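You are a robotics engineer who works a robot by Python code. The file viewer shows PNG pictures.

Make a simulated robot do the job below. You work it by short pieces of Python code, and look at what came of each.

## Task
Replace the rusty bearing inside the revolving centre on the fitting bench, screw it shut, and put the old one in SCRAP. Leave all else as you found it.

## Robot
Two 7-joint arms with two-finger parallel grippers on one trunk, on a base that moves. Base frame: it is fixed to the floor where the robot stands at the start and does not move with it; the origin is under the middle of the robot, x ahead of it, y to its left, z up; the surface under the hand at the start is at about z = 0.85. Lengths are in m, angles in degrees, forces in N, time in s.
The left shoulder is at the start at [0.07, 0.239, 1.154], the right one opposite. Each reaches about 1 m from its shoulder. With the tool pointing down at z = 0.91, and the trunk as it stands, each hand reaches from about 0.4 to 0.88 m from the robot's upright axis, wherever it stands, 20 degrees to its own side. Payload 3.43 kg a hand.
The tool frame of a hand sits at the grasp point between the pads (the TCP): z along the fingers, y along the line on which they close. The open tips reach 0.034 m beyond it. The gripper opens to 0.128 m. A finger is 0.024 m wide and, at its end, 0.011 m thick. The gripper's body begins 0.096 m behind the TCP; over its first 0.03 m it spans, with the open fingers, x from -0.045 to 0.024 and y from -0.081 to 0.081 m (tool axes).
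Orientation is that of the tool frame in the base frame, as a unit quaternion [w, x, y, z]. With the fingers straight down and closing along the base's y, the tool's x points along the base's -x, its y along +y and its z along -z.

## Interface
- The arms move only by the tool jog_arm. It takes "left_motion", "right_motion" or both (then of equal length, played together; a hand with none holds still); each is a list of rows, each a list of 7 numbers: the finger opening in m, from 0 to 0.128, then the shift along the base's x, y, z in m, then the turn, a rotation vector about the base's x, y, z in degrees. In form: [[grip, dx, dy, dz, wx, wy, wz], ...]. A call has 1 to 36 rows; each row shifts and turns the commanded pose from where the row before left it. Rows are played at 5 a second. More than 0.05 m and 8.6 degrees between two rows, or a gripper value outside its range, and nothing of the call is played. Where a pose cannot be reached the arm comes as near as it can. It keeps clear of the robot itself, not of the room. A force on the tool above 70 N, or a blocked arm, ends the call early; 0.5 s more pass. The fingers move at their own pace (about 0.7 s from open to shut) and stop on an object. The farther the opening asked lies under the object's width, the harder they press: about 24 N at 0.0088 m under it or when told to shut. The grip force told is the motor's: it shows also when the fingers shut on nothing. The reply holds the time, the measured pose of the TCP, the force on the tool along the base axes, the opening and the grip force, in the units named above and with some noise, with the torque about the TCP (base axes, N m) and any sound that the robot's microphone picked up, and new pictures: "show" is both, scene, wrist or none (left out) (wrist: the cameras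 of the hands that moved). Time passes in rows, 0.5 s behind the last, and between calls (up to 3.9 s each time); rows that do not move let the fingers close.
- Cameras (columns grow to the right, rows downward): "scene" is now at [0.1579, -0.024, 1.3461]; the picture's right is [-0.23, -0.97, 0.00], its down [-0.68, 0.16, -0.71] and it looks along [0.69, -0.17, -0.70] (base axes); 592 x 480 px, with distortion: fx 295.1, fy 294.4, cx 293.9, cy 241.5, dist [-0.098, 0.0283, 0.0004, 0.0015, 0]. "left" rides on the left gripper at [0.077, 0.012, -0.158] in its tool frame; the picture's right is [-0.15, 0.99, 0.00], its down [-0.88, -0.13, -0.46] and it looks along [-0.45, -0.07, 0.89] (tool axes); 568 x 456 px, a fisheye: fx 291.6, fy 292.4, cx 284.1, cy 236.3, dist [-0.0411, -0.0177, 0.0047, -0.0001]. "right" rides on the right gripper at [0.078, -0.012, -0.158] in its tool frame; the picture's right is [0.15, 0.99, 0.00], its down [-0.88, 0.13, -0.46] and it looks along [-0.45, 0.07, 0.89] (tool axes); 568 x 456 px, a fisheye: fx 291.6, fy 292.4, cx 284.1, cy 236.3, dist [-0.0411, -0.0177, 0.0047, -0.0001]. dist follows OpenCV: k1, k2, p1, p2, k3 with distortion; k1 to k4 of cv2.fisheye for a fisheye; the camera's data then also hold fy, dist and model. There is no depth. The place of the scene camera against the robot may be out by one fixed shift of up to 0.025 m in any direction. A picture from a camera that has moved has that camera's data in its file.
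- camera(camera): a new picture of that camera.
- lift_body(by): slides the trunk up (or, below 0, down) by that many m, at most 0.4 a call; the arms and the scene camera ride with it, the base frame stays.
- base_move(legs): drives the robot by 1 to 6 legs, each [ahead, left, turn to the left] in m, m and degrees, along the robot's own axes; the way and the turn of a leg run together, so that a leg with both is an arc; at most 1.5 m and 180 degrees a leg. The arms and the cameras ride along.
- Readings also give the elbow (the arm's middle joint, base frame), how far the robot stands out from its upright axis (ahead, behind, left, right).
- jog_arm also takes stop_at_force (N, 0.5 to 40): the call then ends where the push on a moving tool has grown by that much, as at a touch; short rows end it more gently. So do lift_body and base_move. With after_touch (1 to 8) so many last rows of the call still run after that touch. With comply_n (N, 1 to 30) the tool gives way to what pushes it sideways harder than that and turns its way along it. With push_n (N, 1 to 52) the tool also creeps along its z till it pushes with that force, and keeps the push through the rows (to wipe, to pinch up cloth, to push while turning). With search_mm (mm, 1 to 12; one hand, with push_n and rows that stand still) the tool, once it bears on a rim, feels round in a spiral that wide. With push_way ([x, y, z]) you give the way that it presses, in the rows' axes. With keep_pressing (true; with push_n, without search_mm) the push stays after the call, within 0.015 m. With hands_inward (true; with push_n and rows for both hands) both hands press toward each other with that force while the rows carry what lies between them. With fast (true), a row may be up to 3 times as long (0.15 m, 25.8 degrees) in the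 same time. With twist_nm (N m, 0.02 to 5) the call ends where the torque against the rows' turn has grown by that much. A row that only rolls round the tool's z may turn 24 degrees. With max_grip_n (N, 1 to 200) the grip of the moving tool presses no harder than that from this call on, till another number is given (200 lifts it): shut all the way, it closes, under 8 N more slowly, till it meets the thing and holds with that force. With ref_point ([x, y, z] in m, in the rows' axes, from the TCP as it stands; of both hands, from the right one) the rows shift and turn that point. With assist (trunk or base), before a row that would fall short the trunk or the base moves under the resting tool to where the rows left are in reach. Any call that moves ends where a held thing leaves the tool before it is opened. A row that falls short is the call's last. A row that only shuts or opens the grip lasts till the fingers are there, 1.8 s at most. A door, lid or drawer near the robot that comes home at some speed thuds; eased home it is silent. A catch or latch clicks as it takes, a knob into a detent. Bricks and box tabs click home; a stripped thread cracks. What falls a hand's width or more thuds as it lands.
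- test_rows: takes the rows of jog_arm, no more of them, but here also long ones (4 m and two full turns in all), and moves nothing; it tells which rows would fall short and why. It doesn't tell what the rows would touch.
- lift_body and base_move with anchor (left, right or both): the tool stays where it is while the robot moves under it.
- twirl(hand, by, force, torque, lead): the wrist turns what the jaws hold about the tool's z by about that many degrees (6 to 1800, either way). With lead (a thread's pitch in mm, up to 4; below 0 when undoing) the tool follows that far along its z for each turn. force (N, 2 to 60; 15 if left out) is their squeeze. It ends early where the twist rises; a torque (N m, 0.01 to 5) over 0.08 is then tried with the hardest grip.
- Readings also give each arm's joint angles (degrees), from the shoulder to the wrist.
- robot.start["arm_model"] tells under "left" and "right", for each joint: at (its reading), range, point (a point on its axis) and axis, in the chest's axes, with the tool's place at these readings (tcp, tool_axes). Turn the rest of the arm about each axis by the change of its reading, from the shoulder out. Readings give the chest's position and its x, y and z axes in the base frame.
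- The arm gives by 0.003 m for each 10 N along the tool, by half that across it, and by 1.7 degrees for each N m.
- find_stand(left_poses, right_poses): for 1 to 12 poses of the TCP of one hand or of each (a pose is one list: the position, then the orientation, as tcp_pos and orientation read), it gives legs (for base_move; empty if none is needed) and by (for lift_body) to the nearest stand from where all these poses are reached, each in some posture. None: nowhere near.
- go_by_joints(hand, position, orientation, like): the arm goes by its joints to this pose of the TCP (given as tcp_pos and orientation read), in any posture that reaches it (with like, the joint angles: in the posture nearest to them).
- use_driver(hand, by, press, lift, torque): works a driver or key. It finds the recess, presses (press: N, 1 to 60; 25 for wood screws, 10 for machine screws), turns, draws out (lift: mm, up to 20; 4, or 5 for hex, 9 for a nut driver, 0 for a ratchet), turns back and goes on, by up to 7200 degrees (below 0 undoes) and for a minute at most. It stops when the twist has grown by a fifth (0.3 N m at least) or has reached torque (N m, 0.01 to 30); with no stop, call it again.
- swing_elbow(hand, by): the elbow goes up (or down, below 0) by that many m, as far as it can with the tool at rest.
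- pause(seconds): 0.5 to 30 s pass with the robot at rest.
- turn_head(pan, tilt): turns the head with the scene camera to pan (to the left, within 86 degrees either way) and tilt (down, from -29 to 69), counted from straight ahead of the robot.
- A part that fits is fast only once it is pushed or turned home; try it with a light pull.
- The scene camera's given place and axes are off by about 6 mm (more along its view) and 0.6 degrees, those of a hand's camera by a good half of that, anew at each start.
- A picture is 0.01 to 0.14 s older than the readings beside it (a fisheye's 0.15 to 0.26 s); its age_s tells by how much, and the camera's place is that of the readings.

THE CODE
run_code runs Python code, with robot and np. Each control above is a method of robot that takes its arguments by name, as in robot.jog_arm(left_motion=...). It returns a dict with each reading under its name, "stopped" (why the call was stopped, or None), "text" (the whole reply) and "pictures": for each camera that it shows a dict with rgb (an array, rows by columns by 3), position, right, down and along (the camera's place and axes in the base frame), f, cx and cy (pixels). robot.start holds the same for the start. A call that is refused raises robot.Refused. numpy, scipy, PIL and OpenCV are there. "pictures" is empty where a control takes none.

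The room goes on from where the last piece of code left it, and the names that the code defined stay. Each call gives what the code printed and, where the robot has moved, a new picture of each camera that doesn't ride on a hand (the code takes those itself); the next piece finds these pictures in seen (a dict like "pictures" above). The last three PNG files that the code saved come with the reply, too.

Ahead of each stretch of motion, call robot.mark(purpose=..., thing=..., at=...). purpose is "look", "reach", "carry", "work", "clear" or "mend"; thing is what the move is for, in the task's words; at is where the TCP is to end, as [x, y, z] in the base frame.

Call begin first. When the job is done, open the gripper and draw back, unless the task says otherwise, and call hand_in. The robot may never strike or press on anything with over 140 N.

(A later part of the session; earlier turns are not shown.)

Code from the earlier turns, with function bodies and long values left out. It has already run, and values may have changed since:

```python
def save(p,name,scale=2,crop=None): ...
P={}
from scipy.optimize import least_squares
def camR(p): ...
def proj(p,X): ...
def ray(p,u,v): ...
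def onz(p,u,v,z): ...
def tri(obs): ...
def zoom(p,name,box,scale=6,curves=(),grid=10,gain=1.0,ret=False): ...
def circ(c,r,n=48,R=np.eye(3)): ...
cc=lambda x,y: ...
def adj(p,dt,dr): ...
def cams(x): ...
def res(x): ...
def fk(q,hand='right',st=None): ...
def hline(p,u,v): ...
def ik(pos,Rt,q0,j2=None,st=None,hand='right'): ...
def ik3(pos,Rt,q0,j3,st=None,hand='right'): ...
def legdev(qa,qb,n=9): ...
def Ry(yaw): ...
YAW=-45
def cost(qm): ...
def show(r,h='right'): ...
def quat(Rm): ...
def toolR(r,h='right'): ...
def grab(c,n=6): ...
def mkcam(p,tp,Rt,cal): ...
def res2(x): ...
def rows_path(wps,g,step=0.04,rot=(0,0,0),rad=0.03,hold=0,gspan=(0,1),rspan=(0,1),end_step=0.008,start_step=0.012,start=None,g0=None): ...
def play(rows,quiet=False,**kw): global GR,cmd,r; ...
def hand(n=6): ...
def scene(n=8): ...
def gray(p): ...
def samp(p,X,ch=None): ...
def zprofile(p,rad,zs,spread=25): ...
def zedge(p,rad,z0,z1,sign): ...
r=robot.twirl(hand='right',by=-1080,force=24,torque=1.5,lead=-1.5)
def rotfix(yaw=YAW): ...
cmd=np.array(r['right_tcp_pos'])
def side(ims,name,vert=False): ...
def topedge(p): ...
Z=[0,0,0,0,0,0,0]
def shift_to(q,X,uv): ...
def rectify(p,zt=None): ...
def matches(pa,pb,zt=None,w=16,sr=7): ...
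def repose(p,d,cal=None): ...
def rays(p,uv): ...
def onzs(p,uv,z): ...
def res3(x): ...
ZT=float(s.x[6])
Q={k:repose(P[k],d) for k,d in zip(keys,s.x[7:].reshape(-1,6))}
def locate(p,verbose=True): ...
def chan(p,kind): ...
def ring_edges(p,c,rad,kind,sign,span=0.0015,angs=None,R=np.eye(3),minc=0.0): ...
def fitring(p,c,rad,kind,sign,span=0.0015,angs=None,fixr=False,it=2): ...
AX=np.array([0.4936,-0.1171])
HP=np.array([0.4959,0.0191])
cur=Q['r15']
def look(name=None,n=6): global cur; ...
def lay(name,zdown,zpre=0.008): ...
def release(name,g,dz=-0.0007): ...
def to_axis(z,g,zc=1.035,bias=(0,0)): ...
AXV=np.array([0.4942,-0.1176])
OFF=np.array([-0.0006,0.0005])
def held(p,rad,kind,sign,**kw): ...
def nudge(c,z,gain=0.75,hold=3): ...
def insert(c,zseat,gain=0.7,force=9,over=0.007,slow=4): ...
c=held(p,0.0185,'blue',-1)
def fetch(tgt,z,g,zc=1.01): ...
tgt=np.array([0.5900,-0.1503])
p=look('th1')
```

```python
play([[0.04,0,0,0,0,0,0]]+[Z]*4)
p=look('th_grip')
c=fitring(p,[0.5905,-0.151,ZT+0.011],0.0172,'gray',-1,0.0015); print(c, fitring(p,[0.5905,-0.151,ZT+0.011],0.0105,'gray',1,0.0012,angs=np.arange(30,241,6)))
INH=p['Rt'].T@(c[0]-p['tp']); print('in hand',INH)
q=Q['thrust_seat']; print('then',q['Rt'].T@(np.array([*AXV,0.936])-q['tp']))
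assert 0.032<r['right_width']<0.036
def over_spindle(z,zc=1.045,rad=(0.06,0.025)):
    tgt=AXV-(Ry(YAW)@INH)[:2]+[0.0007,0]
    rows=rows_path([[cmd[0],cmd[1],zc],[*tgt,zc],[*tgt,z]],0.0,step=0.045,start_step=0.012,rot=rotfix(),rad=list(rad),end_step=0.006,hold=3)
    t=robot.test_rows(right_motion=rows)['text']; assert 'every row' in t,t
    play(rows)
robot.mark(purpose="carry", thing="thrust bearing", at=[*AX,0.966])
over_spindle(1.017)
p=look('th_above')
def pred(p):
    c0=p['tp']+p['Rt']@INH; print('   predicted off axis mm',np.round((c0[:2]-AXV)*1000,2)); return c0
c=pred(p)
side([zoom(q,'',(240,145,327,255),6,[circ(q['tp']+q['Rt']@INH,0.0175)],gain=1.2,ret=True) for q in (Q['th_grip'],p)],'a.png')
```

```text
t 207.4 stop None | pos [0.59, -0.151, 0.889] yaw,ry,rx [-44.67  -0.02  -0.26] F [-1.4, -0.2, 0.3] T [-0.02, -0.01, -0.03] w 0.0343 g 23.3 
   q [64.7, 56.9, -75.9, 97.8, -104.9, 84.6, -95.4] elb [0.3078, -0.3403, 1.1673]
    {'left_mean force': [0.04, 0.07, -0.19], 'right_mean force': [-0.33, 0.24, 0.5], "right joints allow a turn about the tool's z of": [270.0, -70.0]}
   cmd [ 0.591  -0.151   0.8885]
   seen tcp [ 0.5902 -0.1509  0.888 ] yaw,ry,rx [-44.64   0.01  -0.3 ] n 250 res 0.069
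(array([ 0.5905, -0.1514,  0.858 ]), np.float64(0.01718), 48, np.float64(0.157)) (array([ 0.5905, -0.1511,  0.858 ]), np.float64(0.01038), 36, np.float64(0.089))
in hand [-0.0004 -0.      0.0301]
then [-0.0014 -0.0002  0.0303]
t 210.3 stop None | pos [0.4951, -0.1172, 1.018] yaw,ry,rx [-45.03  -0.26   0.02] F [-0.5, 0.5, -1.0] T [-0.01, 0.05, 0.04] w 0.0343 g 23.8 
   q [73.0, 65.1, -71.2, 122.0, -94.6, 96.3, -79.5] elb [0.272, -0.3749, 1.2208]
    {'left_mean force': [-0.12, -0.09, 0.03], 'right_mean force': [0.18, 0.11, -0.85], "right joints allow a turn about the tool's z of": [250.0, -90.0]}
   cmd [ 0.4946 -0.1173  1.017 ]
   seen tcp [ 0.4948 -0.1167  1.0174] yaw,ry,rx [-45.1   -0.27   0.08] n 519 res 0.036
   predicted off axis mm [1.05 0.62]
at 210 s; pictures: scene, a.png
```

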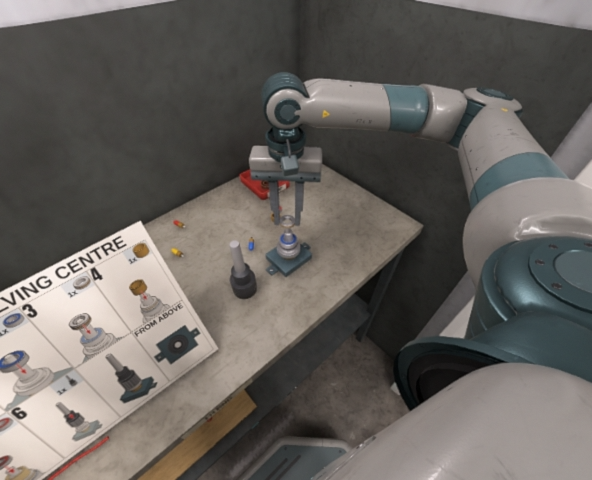

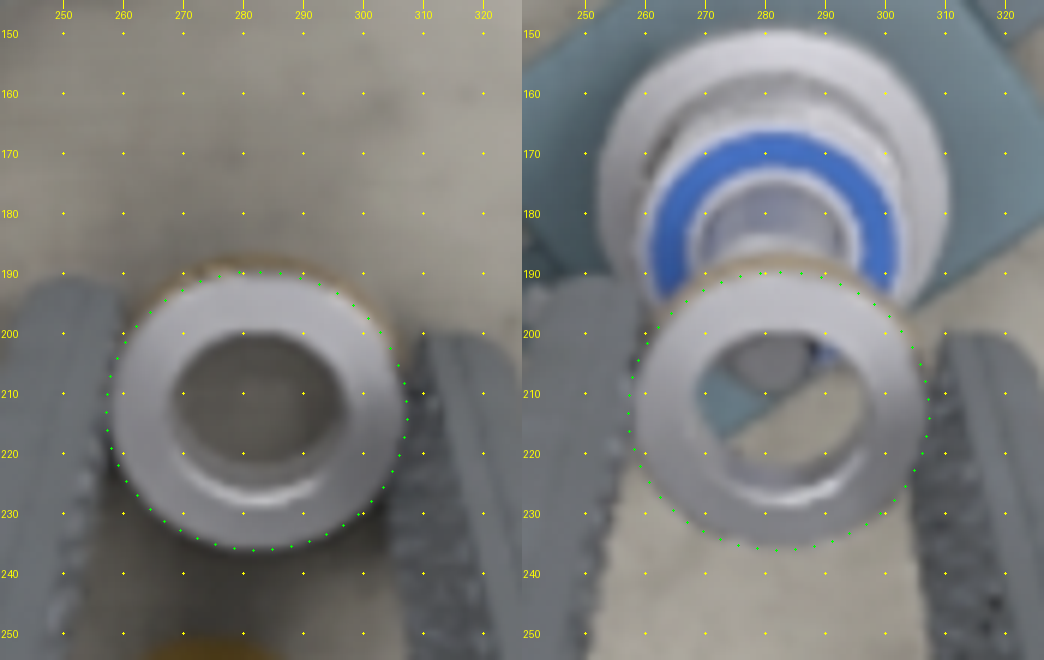

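```python
nudge(c,0.997)
p=look('th_pre'); c=pred(p)
if np.linalg.norm(c[:2]-AXV)<0.0013 and r['stopped'] is None:
    insert(c,0.9658)
    p=look('th_seat2'); c=pred(p)
side([zoom(q,'',(240,145,327,255),6,gain=1.2,ret=True) for q in (Q['thrust_seat'],p)],'a.png')
```

```text
t 212.1 stop None | pos [0.4924, -0.1189, 0.9967] yaw,ry,rx [-45.03  -0.3    0.12] F [0.2, -0.4, 0.2] T [-0.01, -0.01, 0.01] w 0.0343 g 24.5 
   q [70.7, 65.6, -72.0, 122.0, -96.8, 94.1, -80.0] elb [0.2658, -0.3746, 1.2098]
    {'left_mean force': [-0.31, -0.22, 0.02], 'right_mean force': [0.03, 0.13, -0.34], "right joints allow a turn about the tool's z of": [250.0, -90.0]}
   cmd [ 0.4939 -0.1178  0.9966]
   seen tcp [ 0.4928 -0.1192  0.9963] yaw,ry,rx [-45.09  -0.32   0.08] n 498 res 0.04
   predicted off axis mm [-0.94 -1.84]
at 212 s; pictures: scene, a.png
```

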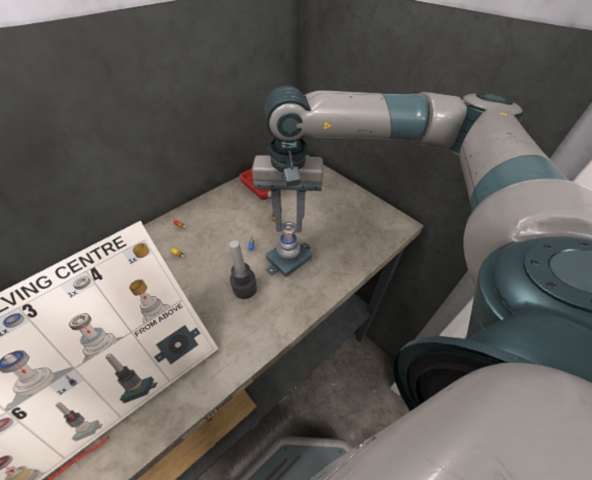

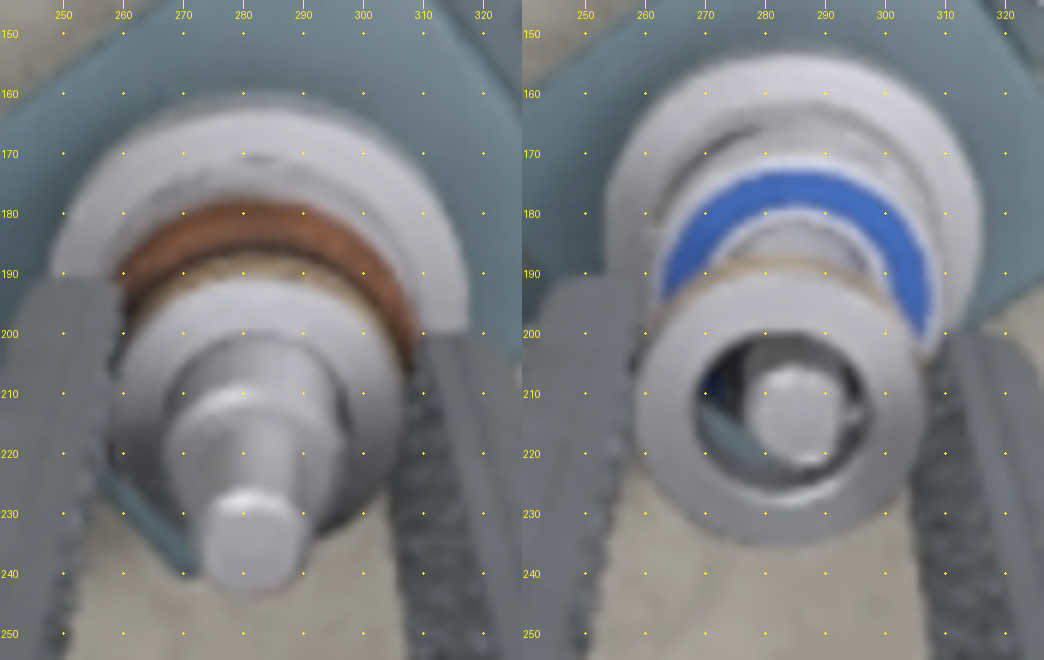

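```python
insert(c,0.9658,gain=0.6)
p=look('th_seat2'); c=pred(p)
side([zoom(q,'',(240,145,327,255),6,gain=1.2,ret=True) for q in (Q['thrust_seat'],p)],'a.png')
```

```text
t 215.7 stop stopped in row 15 (right hand): the force on the tool changed by as much as was asked; the commanded pose now lies on the row's line, as far along as the tool got | pos [0.4942, -0.1162, 0.965] yaw,ry,rx [-45.03  -0.19   0.17] F [-0.9, 0.9, 0.5] T [-0.01, 0.05, -0.01] w 0.0343 g 24.3 
   q [67.6, 65.0, -73.1, 121.2, -100.1, 91.4, -80.3] elb [0.2689, -0.3716, 1.2009]
    {"right joints allow a turn about the tool's z of": [250.0, -90.0], 'stopped in row 15 (right hand)': "the force on the tool changed by as much as was asked; the commanded pose now lies on the row's line, as far along as the tool got"}
   cmd [ 0.4942 -0.1162  0.965 ]
   seen tcp [ 0.4936 -0.1173  0.9658] yaw,ry,rx [-45.1   -0.17   0.08] n 468 res 0.046
   predicted off axis mm [-0.27  0.04]
at 216 s; pictures: scene, a.png
```

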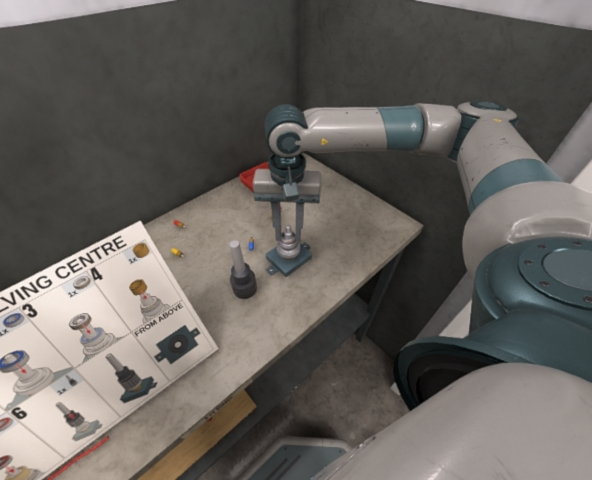

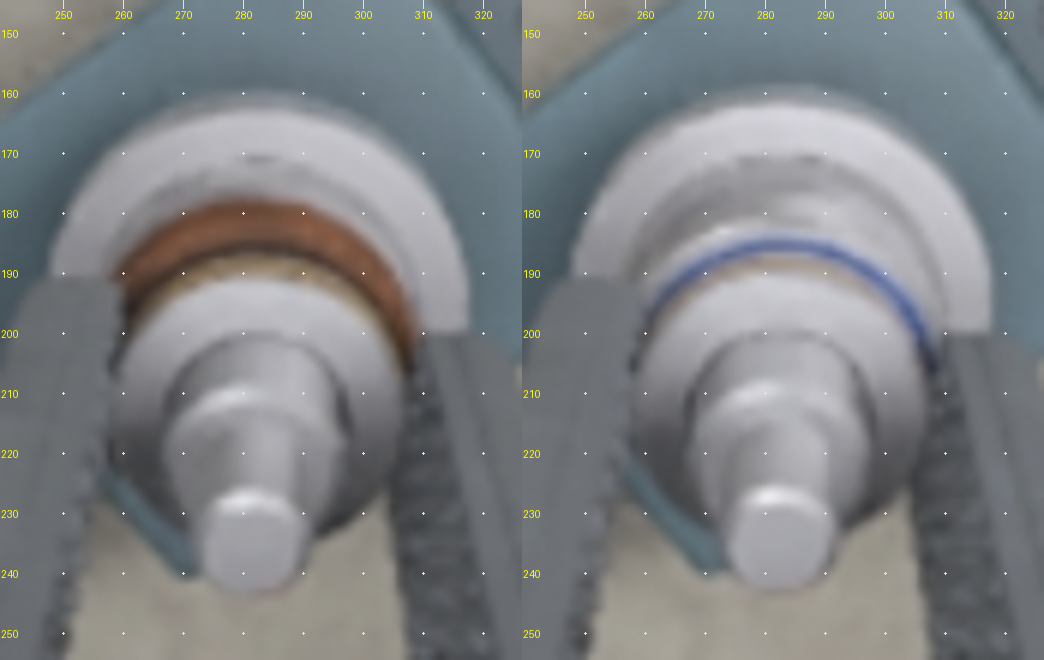

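```python
robot.mark(purpose="clear", thing="thrust bearing", at=[*AX,1.0])
play([[0.046,0,0,0,0,0,0]]*2)
tgt=np.array([0.6257,-0.1846])
robot.mark(purpose="reach", thing="brass spacer", at=[*tgt,0.8868])
fetch(tgt+[0.0007,-0.0003],0.8872,0.042,zc=1.015)
p=look('sp1')
for q in (Q['spacer_free'],p): print(fitring(q,[0.6265,-0.1853,ZT+0.0165],0.0135,'warm',-1,0.002,angs=np.arange(-130,40,6)))
side([zoom(q,'',(235,160,332,285),6,gain=1.2,ret=True) for q in (Q['spacer_free'],p)],'a.png')
```

```text
t 216.2 stop None | pos [0.4941, -0.1162, 0.9646] yaw,ry,rx [-45.18  -0.13   0.32] F [0.1, -1.2, 0.7] T [-0.02, -0.01, 0.02] w 0.0457 g 0.0 
   q [67.5, 65.0, -73.1, 121.2, -100.0, 91.4, -80.3] elb [0.2689, -0.3716, 1.2009]
    {'left_mean force': [0.02, 0.03, 0.17], 'right_mean force': [-0.46, 0.29, 0.34], "right joints allow a turn about the tool's z of": [250.0, -90.0]}
   cmd [ 0.4942 -0.1162  0.965 ]
t 219.3 stop None | pos [0.6264, -0.1864, 0.8878] yaw,ry,rx [-44.67  -0.02  -0.26] F [0.3, 0.1, 0.5] T [0.02, -0.02, -0.03] w 0.0418 g 0.0 
   q [64.7, 55.1, -73.2, 88.1, -104.5, 85.2, -103.9] elb [0.3188, -0.3312, 1.1649]
    {'left_mean force': [0.25, -0.14, 0.35], 'right_mean force': [0.27, 0.11, -0.5], "right joints allow a turn about the tool's z of": [280.0, -70.0]}
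   cmd [ 0.6264 -0.1849  0.8872]
   seen tcp [ 0.6256 -0.1862  0.8885] yaw,ry,rx [-44.61  -0.07  -0.36] n 189 res 0.088
(array([ 0.6272, -0.1858,  0.8635]), np.float64(0.01415), 29, np.float64(0.067))
(array([ 0.6272, -0.1858,  0.8635]), np.float64(0.01406), 29, np.float64(0.06))
at 219 s; pictures: scene, a.png
```

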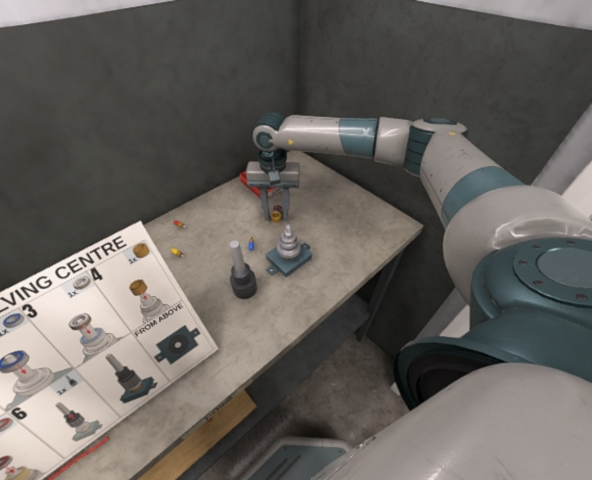

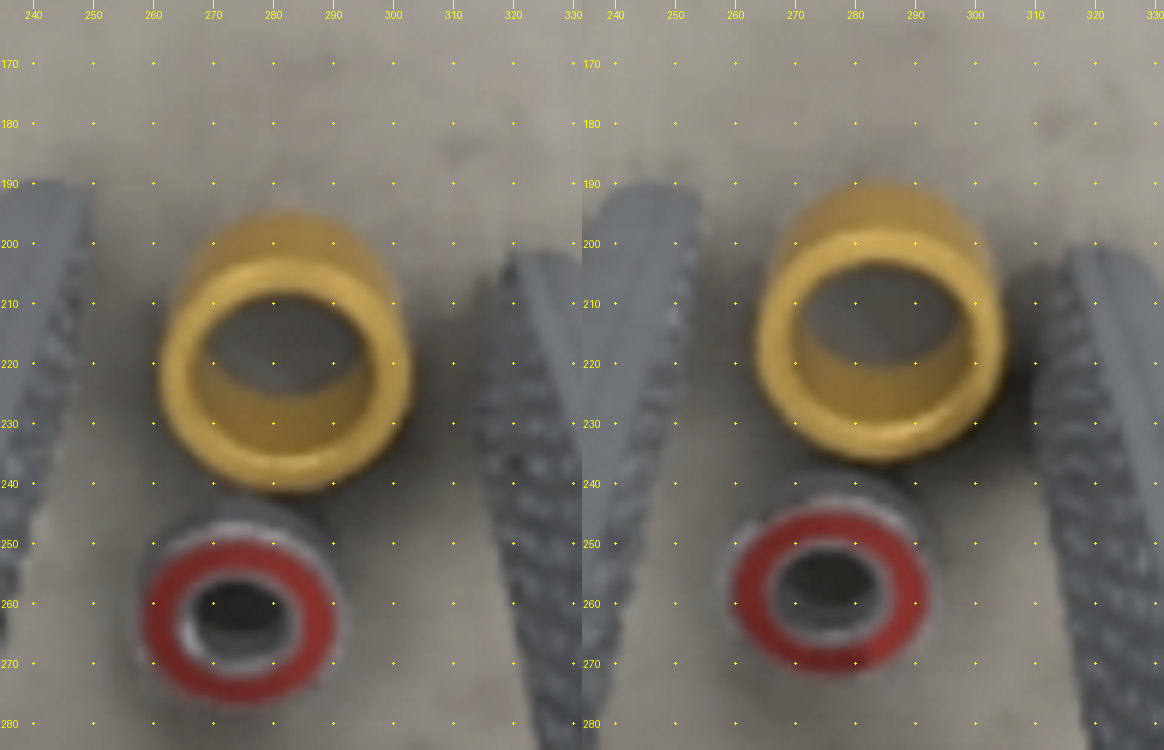

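```python
play([[0.034,0.0003,0.0005,-0.0005,0,0,0]]+[Z]*4)
p=look('sp_grip')
def fit_spacer(p,c0,zb):
    e1=ring_edges(p,[*c0,zb],0.014,'warm',-1,0.002,np.arange(70,201,6))
    e2=ring_edges(p,[*c0,zb+0.0175],0.014,'warm',-1,0.002,np.arange(-120,31,6))
    f=lambda x:np.r_[np.linalg.norm(onzs(p,e1,zb)[:,:2]-x[:2],axis=1)-x[3],np.linalg.norm(onzs(p,e2,zb+x[2])[:,:2]-x[:2],axis=1)-x[3],(x[3]-0.014)*3]/0.00015
    return least_squares(f,[*c0,0.0175,0.014],x_scale=0.001,loss='cauchy').x
print(fit_spacer(Q['sp1'],[0.6268,-0.1855],ZT),fit_spacer(Q['spacer_seat'],AXV,0.936))
x=fit_spacer(p,[0.6266,-0.1857],ZT); print(x)
INH=p['Rt'].T@(np.array([*x[:2],ZT])-p['tp']); print('in hand (bottom)',INH)
assert 0.025<r['right_width']<0.029
robot.mark(purpose="carry", thing="brass spacer", at=[*AX,0.977])
over_spindle(1.017)
p=look('sp_above'); c=pred(p); print(fit_spacer(p,c[:2],c[2]),c)
side([zoom(q,'',(240,145,327,255),6,[circ(q['tp']+q['Rt']@INH,0.014)],gain=1.2,ret=True) for q in (Q['sp_grip'],p)],'a.png')
```

```text
t 220.9 stop None | pos [0.626, -0.1851, 0.8883] yaw,ry,rx [-44.67   0.09  -0.21] F [-0.5, -0.1, -0.2] T [0.0, 0.01, 0.03] w 0.0272 g 24.4 
   q [64.6, 55.1, -73.2, 88.0, -104.4, 85.1, -104.0] elb [0.3188, -0.3312, 1.1649]
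    {'left_mean force': [-0.48, -0.06, -0.18], 'right_mean force': [-0.08, 0.24, 0.02], "right joints allow a turn about the tool's z of": [280.0, -70.0]}
   cmd [ 0.6267 -0.1844  0.8867]
   seen tcp [ 0.6254 -0.186   0.8873] yaw,ry,rx [-44.61   0.02  -0.24] n 198 res 0.086
[ 0.6271 -0.1858  0.0168  0.014 ] [ 0.495  -0.118   0.0183  0.0137]
[ 0.6262 -0.1867  0.0171  0.014 ]
in hand (bottom) [-0.001   0.0002  0.0403]
t 224.0 stop None | pos [0.4928, -0.1168, 1.0177] yaw,ry,rx [-45.03  -0.06  -0.15] F [-0.5, -0.4, -1.2] T [0.0, 0.0, 0.01] w 0.0272 g 24.3 
   q [71.5, 64.9, -69.3, 122.3, -94.9, 97.4, -79.2] elb [0.2712, -0.3716, 1.2177]
    {'left_mean force': [-0.13, -0.15, -0.27], 'right_mean force': [0.43, -0.49, -0.84], "right joints allow a turn about the tool's z of": [250.0, -90.0]}
   cmd [ 0.494 -0.117  1.017]
   seen tcp [ 0.493  -0.1167  1.0181] yaw,ry,rx [-45.07  -0.09  -0.22] n 523 res 0.035
   predicted off axis mm [-0.3   0.12]
[ 0.4941 -0.1174  0.0157  0.014 ] [ 0.4939 -0.1175  0.9777]
at 224 s; pictures: scene, a.png
```

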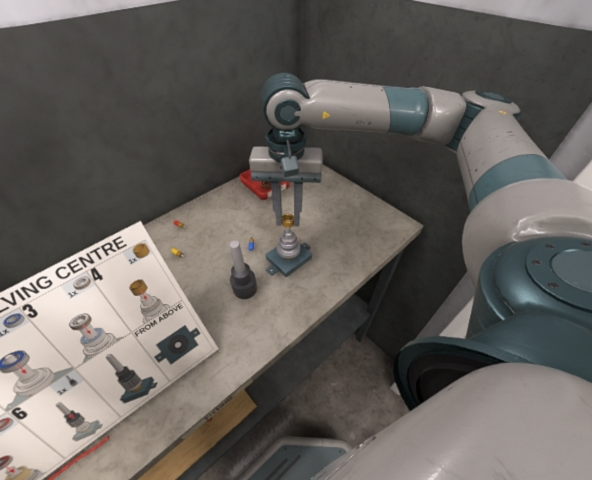

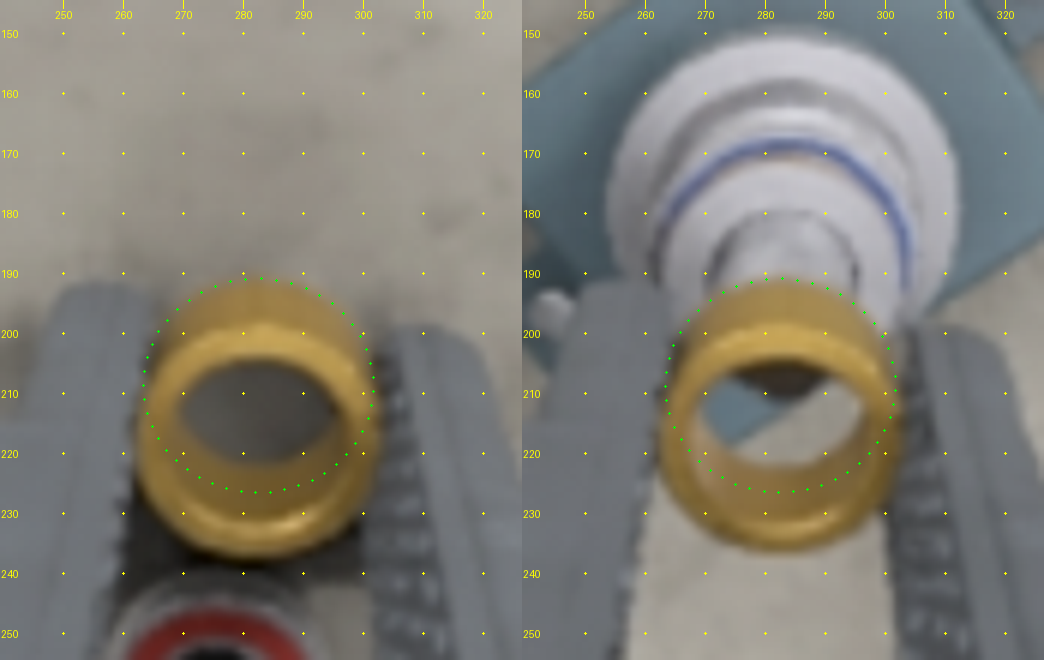

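```python
steps=[0.0045]*4+[0.0025]*4+[0.0035]*3+[0.002]*5
play([[0.0,0.0002 if i==0 else 0,0,-s,0,0,0] for i,s in enumerate(steps)]+[Z]*2,stop_at_force=9)
p=look('sp_seat2'); c=pred(p); print(c)
side([zoom(q,'',(240,145,327,255),6,gain=1.2,ret=True) for q in (Q['spacer_seat'],p)],'a.png')
```

```text
t 227.9 stop stopped in row 17 (right hand): the force on the tool changed by as much as was asked; the commanded pose now lies on the row's line, as far along as the tool got | pos [0.4939, -0.1177, 0.9746] yaw,ry,rx [-45.03   0.04  -0.11] F [-1.1, 1.1, -0.3] T [0.05, 0.04, 0.01] w 0.0272 g 24.0 
   q [68.2, 64.8, -72.5, 121.3, -99.3, 92.7, -80.1] elb [0.2693, -0.3688, 1.2031]
    {"right joints allow a turn about the tool's z of": [250.0, -90.0], 'stopped in row 17 (right hand)': "the force on the tool changed by as much as was asked; the commanded pose now lies on the row's line, as far along as the tool got"}
   cmd [ 0.4939 -0.1177  0.9746]
   seen tcp [ 0.4939 -0.1175  0.9747] yaw,ry,rx [-45.08  -0.04  -0.16] n 481 res 0.043
   predicted off axis mm [ 0.6  -0.61]
[ 0.4948 -0.1182  0.9343]
at 228 s; pictures: scene, a.png
```

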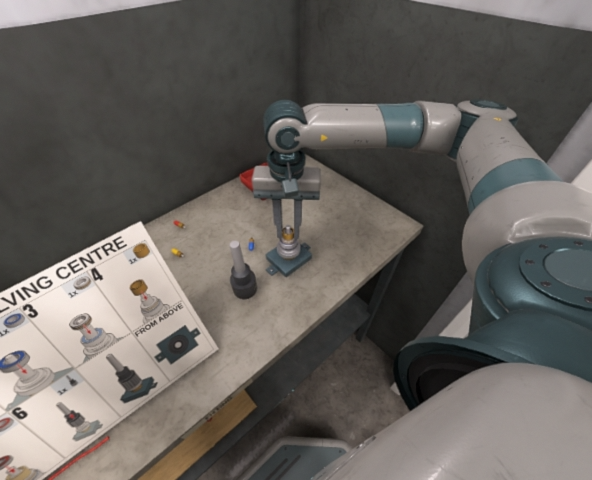

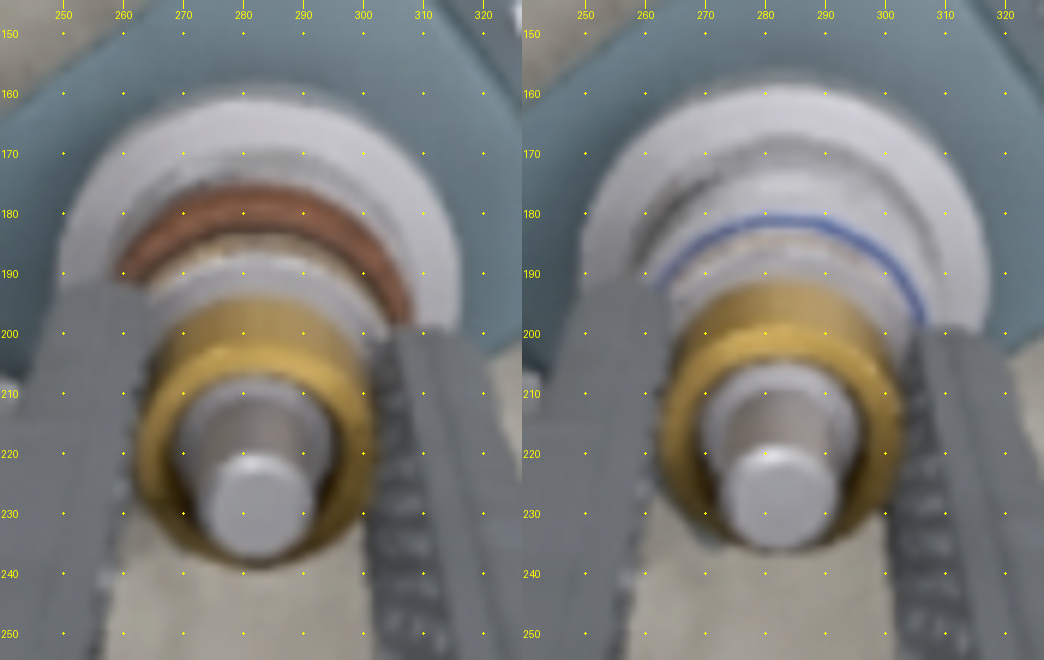

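```python
obs=[(Q[k],*proj(Q[k],fitring(Q[k],[0.6543,-0.2135,ZT+0.008],0.012,'red',-1,0.002)[0])[0]) for k in ('red_free','spacer_free','sp1')]
X=tri(obs); print(X,[onz(*o,ZT+0.008) for o in obs])
robot.mark(purpose="clear", thing="brass spacer", at=[*AX,1.01])
play([[0.041,0,0,0,0,0,0]]*2)
tgt=np.array([0.6543,-0.2135])+OFF
robot.mark(purpose="reach", thing="small red bearing", at=[*tgt,0.886])
fetch(tgt+[0.0008,0.0003],0.8868,0.041,zc=1.02)
p=look('red1')
print(fitring(p,[0.6543,-0.2135,ZT+0.008],0.012,'red',-1,0.002))
side([zoom(q,'',(235,170,332,255),6,gain=1.2,ret=True) for q in (Q['red_free'],p)],'a.png')
```

```text
(array([ 0.6542, -0.2135,  0.8551]), [array([-0.1, -0. ]), array([0.1, 0. ]), array([-0.1,  0. ])]) [array([ 0.6543, -0.2134,  0.855 ]), array([ 0.6541, -0.2136,  0.855 ]), array([ 0.6542, -0.2135,  0.855 ])]
t 228.6 stop None | pos [0.4942, -0.118, 0.9744] yaw,ry,rx [-45.18   0.15  -0.06] F [0.3, 0.0, 0.8] T [-0.01, -0.02, 0.02] w 0.041 g 0.0 
   q [68.1, 64.9, -72.5, 121.2, -99.3, 92.6, -80.2] elb [0.2698, -0.3728, 1.2049]
    {'left_mean force': [-0.1, 0.12, 0.04], 'right_mean force': [-0.25, 0.25, 0.19], "right joints allow a turn about the tool's z of": [250.0, -90.0]}
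   cmd [ 0.4939 -0.1177  0.9746]
t 231.9 stop None | pos [0.6545, -0.214, 0.8843] yaw,ry,rx [-45.18  -0.17  -0.19] F [-0.2, -0.9, 0.0] T [0.01, 0.0, -0.01] w 0.041 g 0.1 
   q [65.4, 52.8, -72.6, 78.7, -104.2, 84.4, -110.6] elb [0.3313, -0.3184, 1.1637]
    {'left_mean force': [0.39, -0.22, -0.2], 'right_mean force': [-0.04, -0.11, -0.11], "right joints allow a turn about the tool's z of": [290.0, -60.0]}
   cmd [ 0.6545 -0.2127  0.8868]
   seen tcp [ 0.6553 -0.2135  0.8843] yaw,ry,rx [-45.04  -0.23  -0.26] n 179 res 0.097
(array([ 0.6543, -0.2135,  0.855 ]), np.float64(0.01216), 48, np.float64(0.073))
at 232 s; pictures: scene, a.png
```

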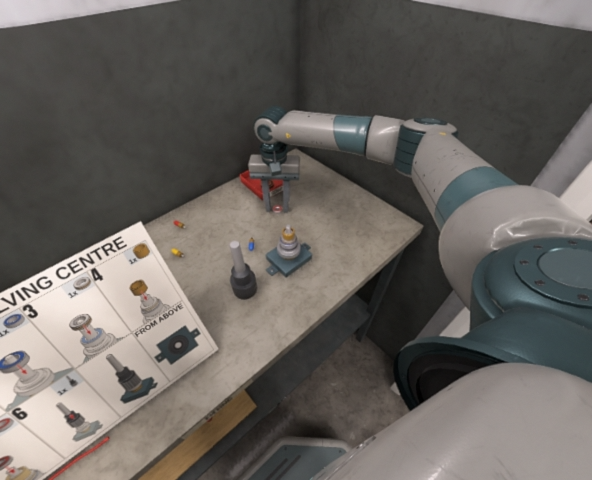

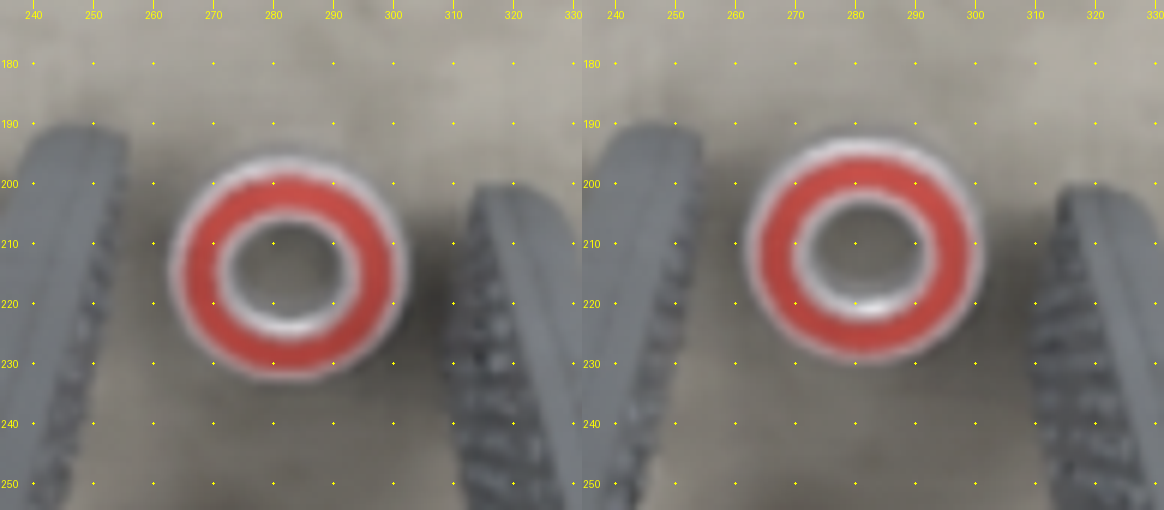

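```python
play([[0.034,-0.001,0.0002,0.001,0,0,0]]+[Z]*4)
p=look('red_grip')
c=fitring(p,[0.6543,-0.2135,ZT+0.008],0.012,'red',-1,0.002); print(c)
INH=p['Rt'].T@(c[0]-p['tp']); print('in hand',INH)
assert 0.025<r['right_width']<0.029
robot.mark(purpose="carry", thing="small red bearing", at=[*AX,0.991])
over_spindle(0.9695+0.008+INH[2]+0.007)
p=look('red_above'); c=held(p,0.012,'red',-1)
side([zoom(q,'',(240,145,327,255),6,gain=1.2,ret=True) for q in (Q['red_grip'],p)],'a.png')
```

```text
t 233.1 stop None | pos [0.6545, -0.2144, 0.887] yaw,ry,rx [-45.18  -0.11  -0.04] F [-0.3, -0.4, 0.2] T [0.02, -0.03, -0.01] w 0.0268 g 23.9 
   q [65.5, 53.0, -72.5, 79.0, -104.1, 84.6, -110.6] elb [0.3301, -0.3216, 1.1677]
    {'left_mean force': [0.47, 0.04, 0.41], 'right_mean force': [-0.09, -0.02, 0.02], "right joints allow a turn about the tool's z of": [290.0, -60.0]}
   cmd [ 0.6535 -0.2125  0.8878]
   seen tcp [ 0.6544 -0.2139  0.8864] yaw,ry,rx [-45.05  -0.15  -0.18] n 189 res 0.102
(array([ 0.6545, -0.2136,  0.855 ]), np.float64(0.01226), 48, np.float64(0.018))
in hand [0.0003 0.0003 0.0315]
t 236.4 stop None | pos [0.4947, -0.1185, 1.0157] yaw,ry,rx [-45.18  -0.11  -0.04] F [-0.2, -0.5, -0.2] T [0.02, -0.01, 0.0] w 0.0268 g 24.2 
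   q [71.0, 64.9, -69.2, 121.7, -95.3, 97.1, -79.9] elb [0.272, -0.3701, 1.2151]
    {'left_mean force': [0.01, -0.33, 0.01], 'right_mean force': [-0.02, 0.01, -0.21], "right joints allow a turn about the tool's z of": [250.0, -90.0]}
   cmd [ 0.4949 -0.118   1.016 ]
   seen tcp [ 0.4955 -0.1188  1.0157] yaw,ry,rx [-45.05  -0.15  -0.16] n 528 res 0.039
   part [ 0.4955 -0.1184  0.9842] r 0.01222 off axis mm [ 1.34 -0.82] slip mm [-0.04  0.04]
at 236 s; pictures: scene, a.png
```

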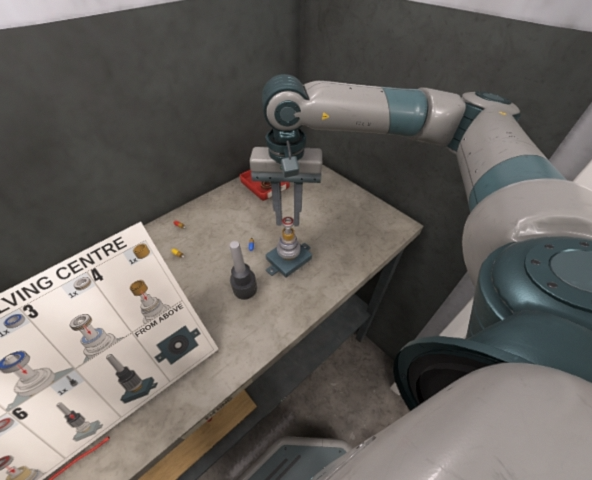

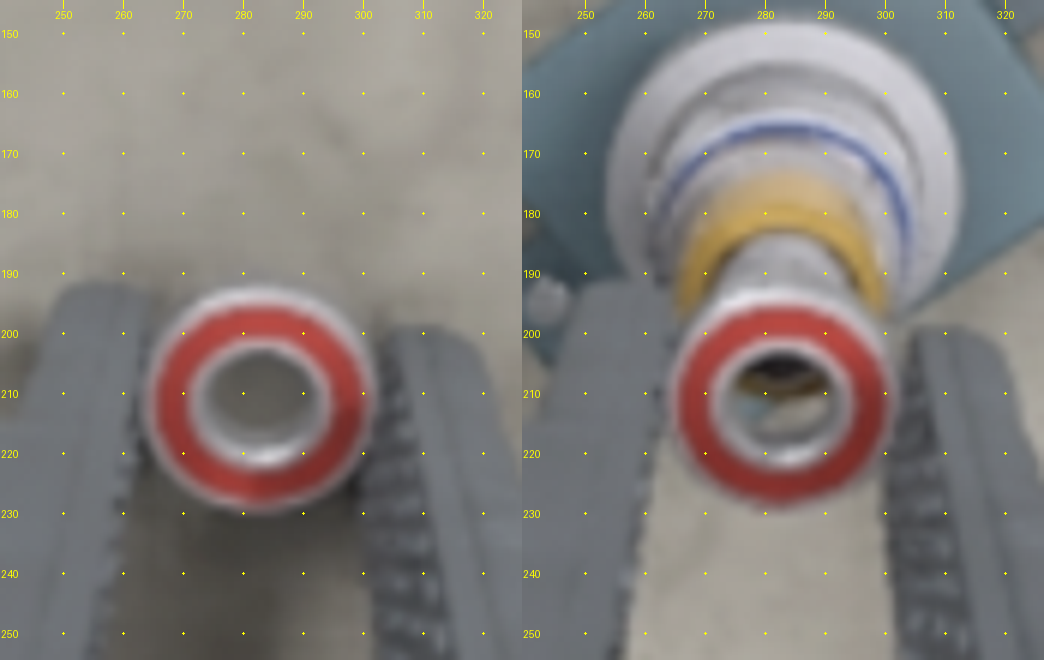

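```python
insert(c,0.9603+0.0315,gain=0.6,force=7,slow=6)
p=look('red_seat2'); c=held(p,0.012,'red',-1)
side([zoom(q,'',(240,145,327,255),6,gain=1.2,ret=True) for q in (Q['red_seat'],p)],'a.png')
```

```text
t 238.8 stop stopped in row 9 (right hand): the force on the tool changed by as much as was asked; the commanded pose now lies on the row's line, as far along as the tool got | pos [0.4939, -0.1189, 1.0052] yaw,ry,rx [-45.18  -0.44  -0.43] F [1.4, -1.3, -0.9] T [0.0, -0.09, 0.01] w 0.0268 g 24.3 
   q [69.7, 64.9, -69.6, 122.2, -97.0, 96.1, -79.5] elb [0.2693, -0.3732, 1.2131]
    {"right joints allow a turn about the tool's z of": [250.0, -90.0], 'stopped in row 9 (right hand)': "the force on the tool changed by as much as was asked; the commanded pose now lies on the row's line, as far along as the tool got"}
   cmd [ 0.4939 -0.1189  1.0052]
   seen tcp [ 0.4943 -0.118   1.0037] yaw,ry,rx [-45.11  -0.35  -0.35] n 519 res 0.038
   part [ 0.4945 -0.1177  0.9722] r 0.01225 off axis mm [ 0.31 -0.13] slip mm [-0.01  0.05]
at 239 s; pictures: scene, a.png
```

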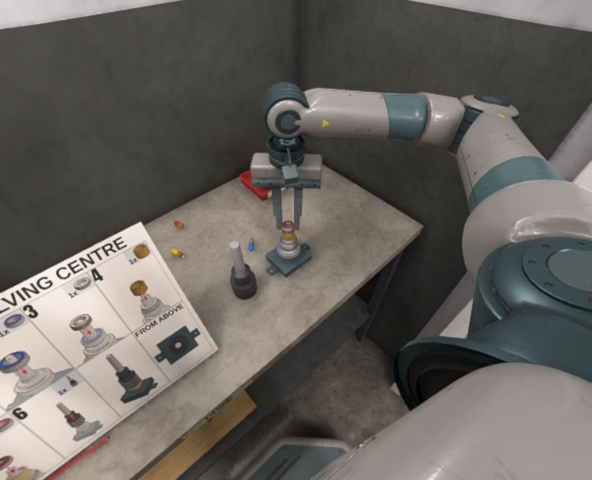

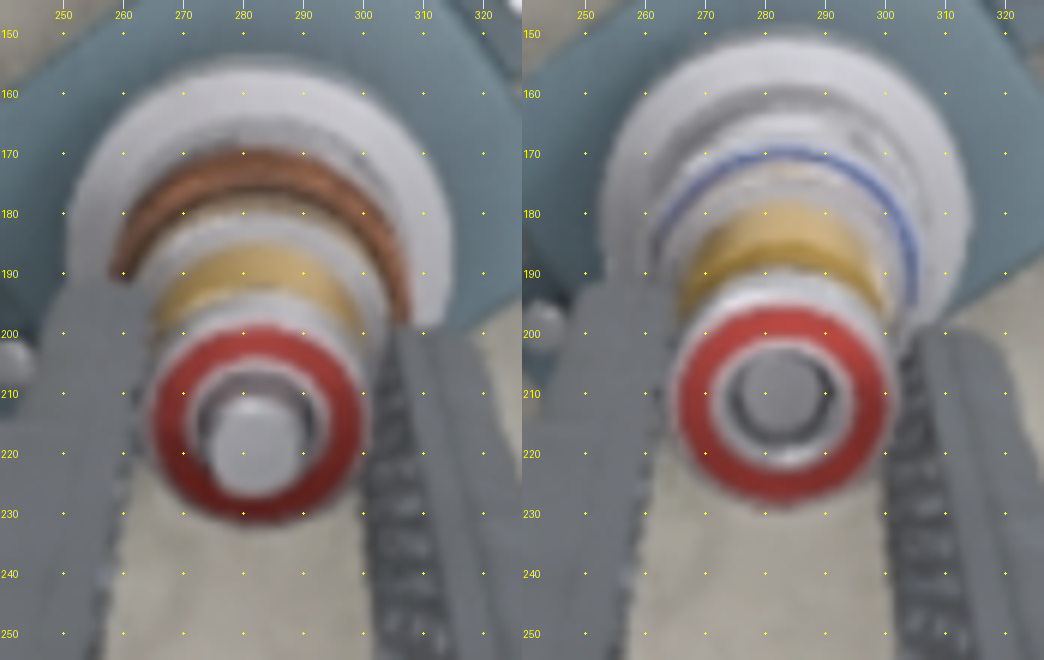

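```python
play([[0.0,0.0003 if i==0 else 0,-0.0003 if i==0 else 0,-0.002,0,0,0] for i in range(10)]+[Z]*2,stop_at_force=8)
p=look('red_seat2'); c=held(p,0.012,'red',-1)
side([zoom(q,'',(240,145,327,255),6,gain=1.2,ret=True) for q in (Q['red_seat'],p)],'a.png')
```

```text
t 241.4 stop stopped in row 11 (right hand): the force on the tool changed by as much as was asked; the commanded pose now lies on the row's line, as far along as the tool got | pos [0.495, -0.118, 0.9907] yaw,ry,rx [-45.03  -0.23  -0.34] F [-0.4, 0.9, 1.8] T [-0.01, 0.01, -0.01] w 0.0268 g 24.1 
   q [68.3, 64.8, -70.1, 121.7, -98.3, 94.9, -80.0] elb [0.2698, -0.3699, 1.2084]
    {"right joints allow a turn about the tool's z of": [250.0, -90.0], 'stopped in row 11 (right hand)': "the force on the tool changed by as much as was asked; the commanded pose now lies on the row's line, as far along as the tool got"}
   cmd [ 0.495  -0.118   0.9907]
   seen tcp [ 0.4948 -0.118   0.9905] yaw,ry,rx [-45.09  -0.25  -0.34] n 502 res 0.041
   part [ 0.4949 -0.1178  0.9591] r 0.01225 off axis mm [ 0.74 -0.22] slip mm [-0.01 -0.02]
at 241 s; pictures: scene, a.png
```

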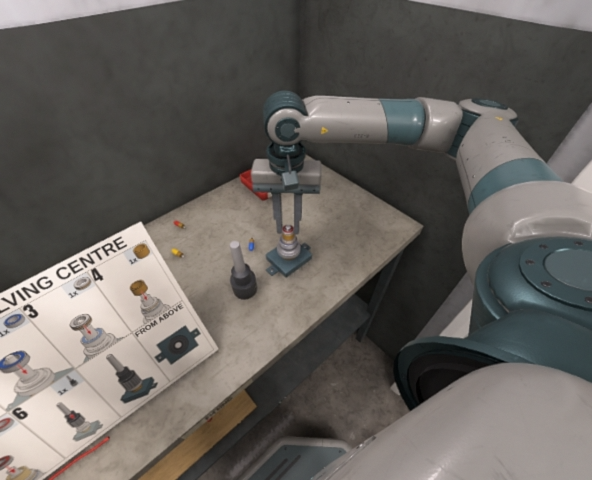

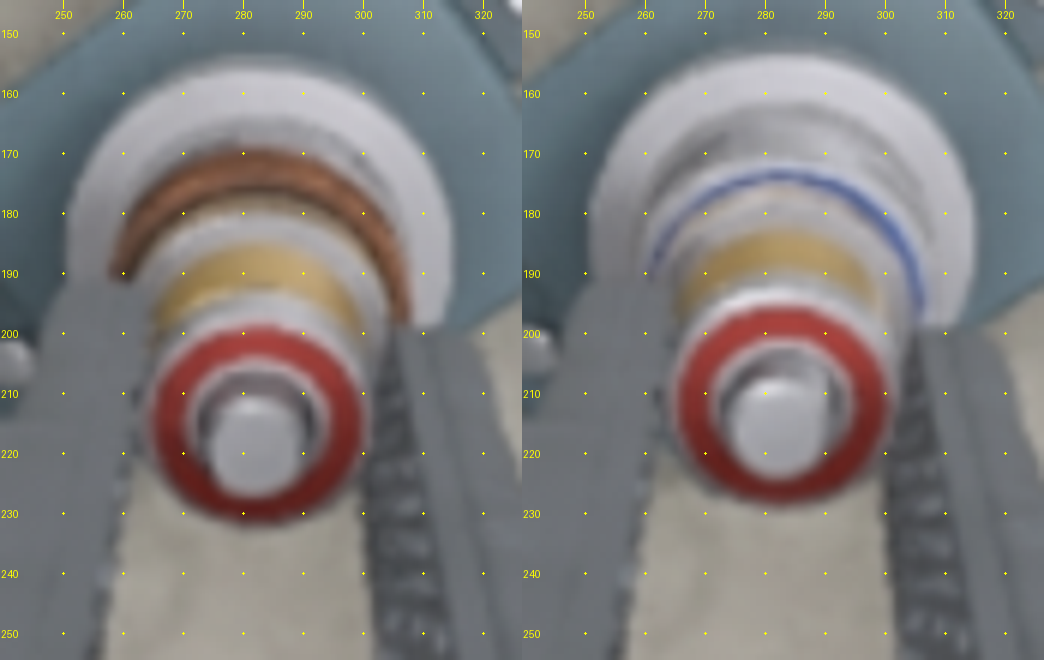

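```python
obs=[(Q[k],*proj(Q[k],fitring(Q[k],[*HP,1.013],0.009,'gray',-1,0.003)[0])[0]) for k in ('r15','red_above','new_seat','th_seat2','red_seat2')]
print(tri(obs))
robot.mark(purpose="clear", thing="small red bearing", at=[*AX,1.05])
play([[0.045,0,0,0,0,0,0]]*2+[[0.062,0,0,0,0,0,0]])
p=look('stack_done')
tgt=HP+OFF
robot.mark(purpose="reach", thing="housing of the revolving centre", at=[*tgt,0.938])
rows=rows_path([[cmd[0],cmd[1],1.09],[*tgt,1.09],[*tgt,0.9385]],0.062,step=0.04,rot=rotfix(),rad=[0.06,0.03],end_step=0.006,hold=3)
t=robot.test_rows(right_motion=rows)['text']; assert 'every row' in t,t
play(rows)
p=look('h0'); print(topedge(p),topedge(P['r8']),topedge(P['r9']))
side([zoom(q,'',(225,140,340,320),5,gain=1.5,ret=True) for q in (Q['stack_done'],p)],'a.png')
sc=scene(10); zoom(sc,'b.png',(220,155,320,285),7,gain=1.3)
```

```text
(array([0.4963, 0.0195, 1.0121]), [array([-0. ,  0.1]), array([0. , 0.1]), array([-0. , -0.2]), array([ 0.1, -0. ]), array([-0.,  0.])])
t 242.6 stop None | pos [0.4947, -0.1181, 0.9902] yaw,ry,rx [-45.03  -0.11  -0.04] F [-0.1, 2.1, -0.2] T [0.0, 0.02, 0.01] w 0.0623 g 0.1 
   q [68.2, 64.8, -70.1, 121.6, -98.2, 94.8, -80.1] elb [0.269, -0.371, 1.2051]
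    {'left_mean force': [0.15, -0.09, 0.3], 'right_mean force': [0.02, 0.01, 0.34], "right joints allow a turn about the tool's z of": [250.0, -90.0]}
   cmd [ 0.495  -0.118   0.9907]
   seen tcp [ 0.4948 -0.1182  0.9901] yaw,ry,rx [-45.09  -0.21  -0.22] n 510 res 0.04
t 245.9 stop None | pos [0.4963, 0.0183, 0.9384] yaw,ry,rx [-45.03  -0.17  -0.19] F [-0.6, 0.2, 0.5] T [0.01, -0.01, -0.03] w 0.0623 g 0.1 
   q [72.1, 48.0, -83.4, 122.8, -104.2, 90.8, -60.9] elb [0.3685, -0.2951, 1.1828]
    {'left_mean force': [-0.12, 0.15, 0.18], 'right_mean force': [0.06, -0.09, -0.1], "right joints allow a turn about the tool's z of": [240.0, -110.0]}
   cmd [0.4953 0.0196 0.9385]
   seen tcp [0.4964 0.0185 0.938 ] yaw,ry,rx [-45.1   -0.15  -0.25] n 299 res 0.053
{'flange': np.float64(143.7), 'bottom': np.float64(155.0), 'neck': np.float64(191.8), 'shank': np.float64(209.5), 'top': np.float64(299.7)} {'flange': np.float64(154.3), 'bottom': np.float64(157.3), 'neck': np.float64(194.2), 'shank': np.float64(211.9), 'top': np.float64(304.8)} {'flange': np.float64(152.3), 'bottom': np.float64(155.0), 'neck': np.float64(191.0), 'shank': np.float64(208.0), 'top': np.float64(293.3)}
at 246 s; pictures: scene, a.png, b.png
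```

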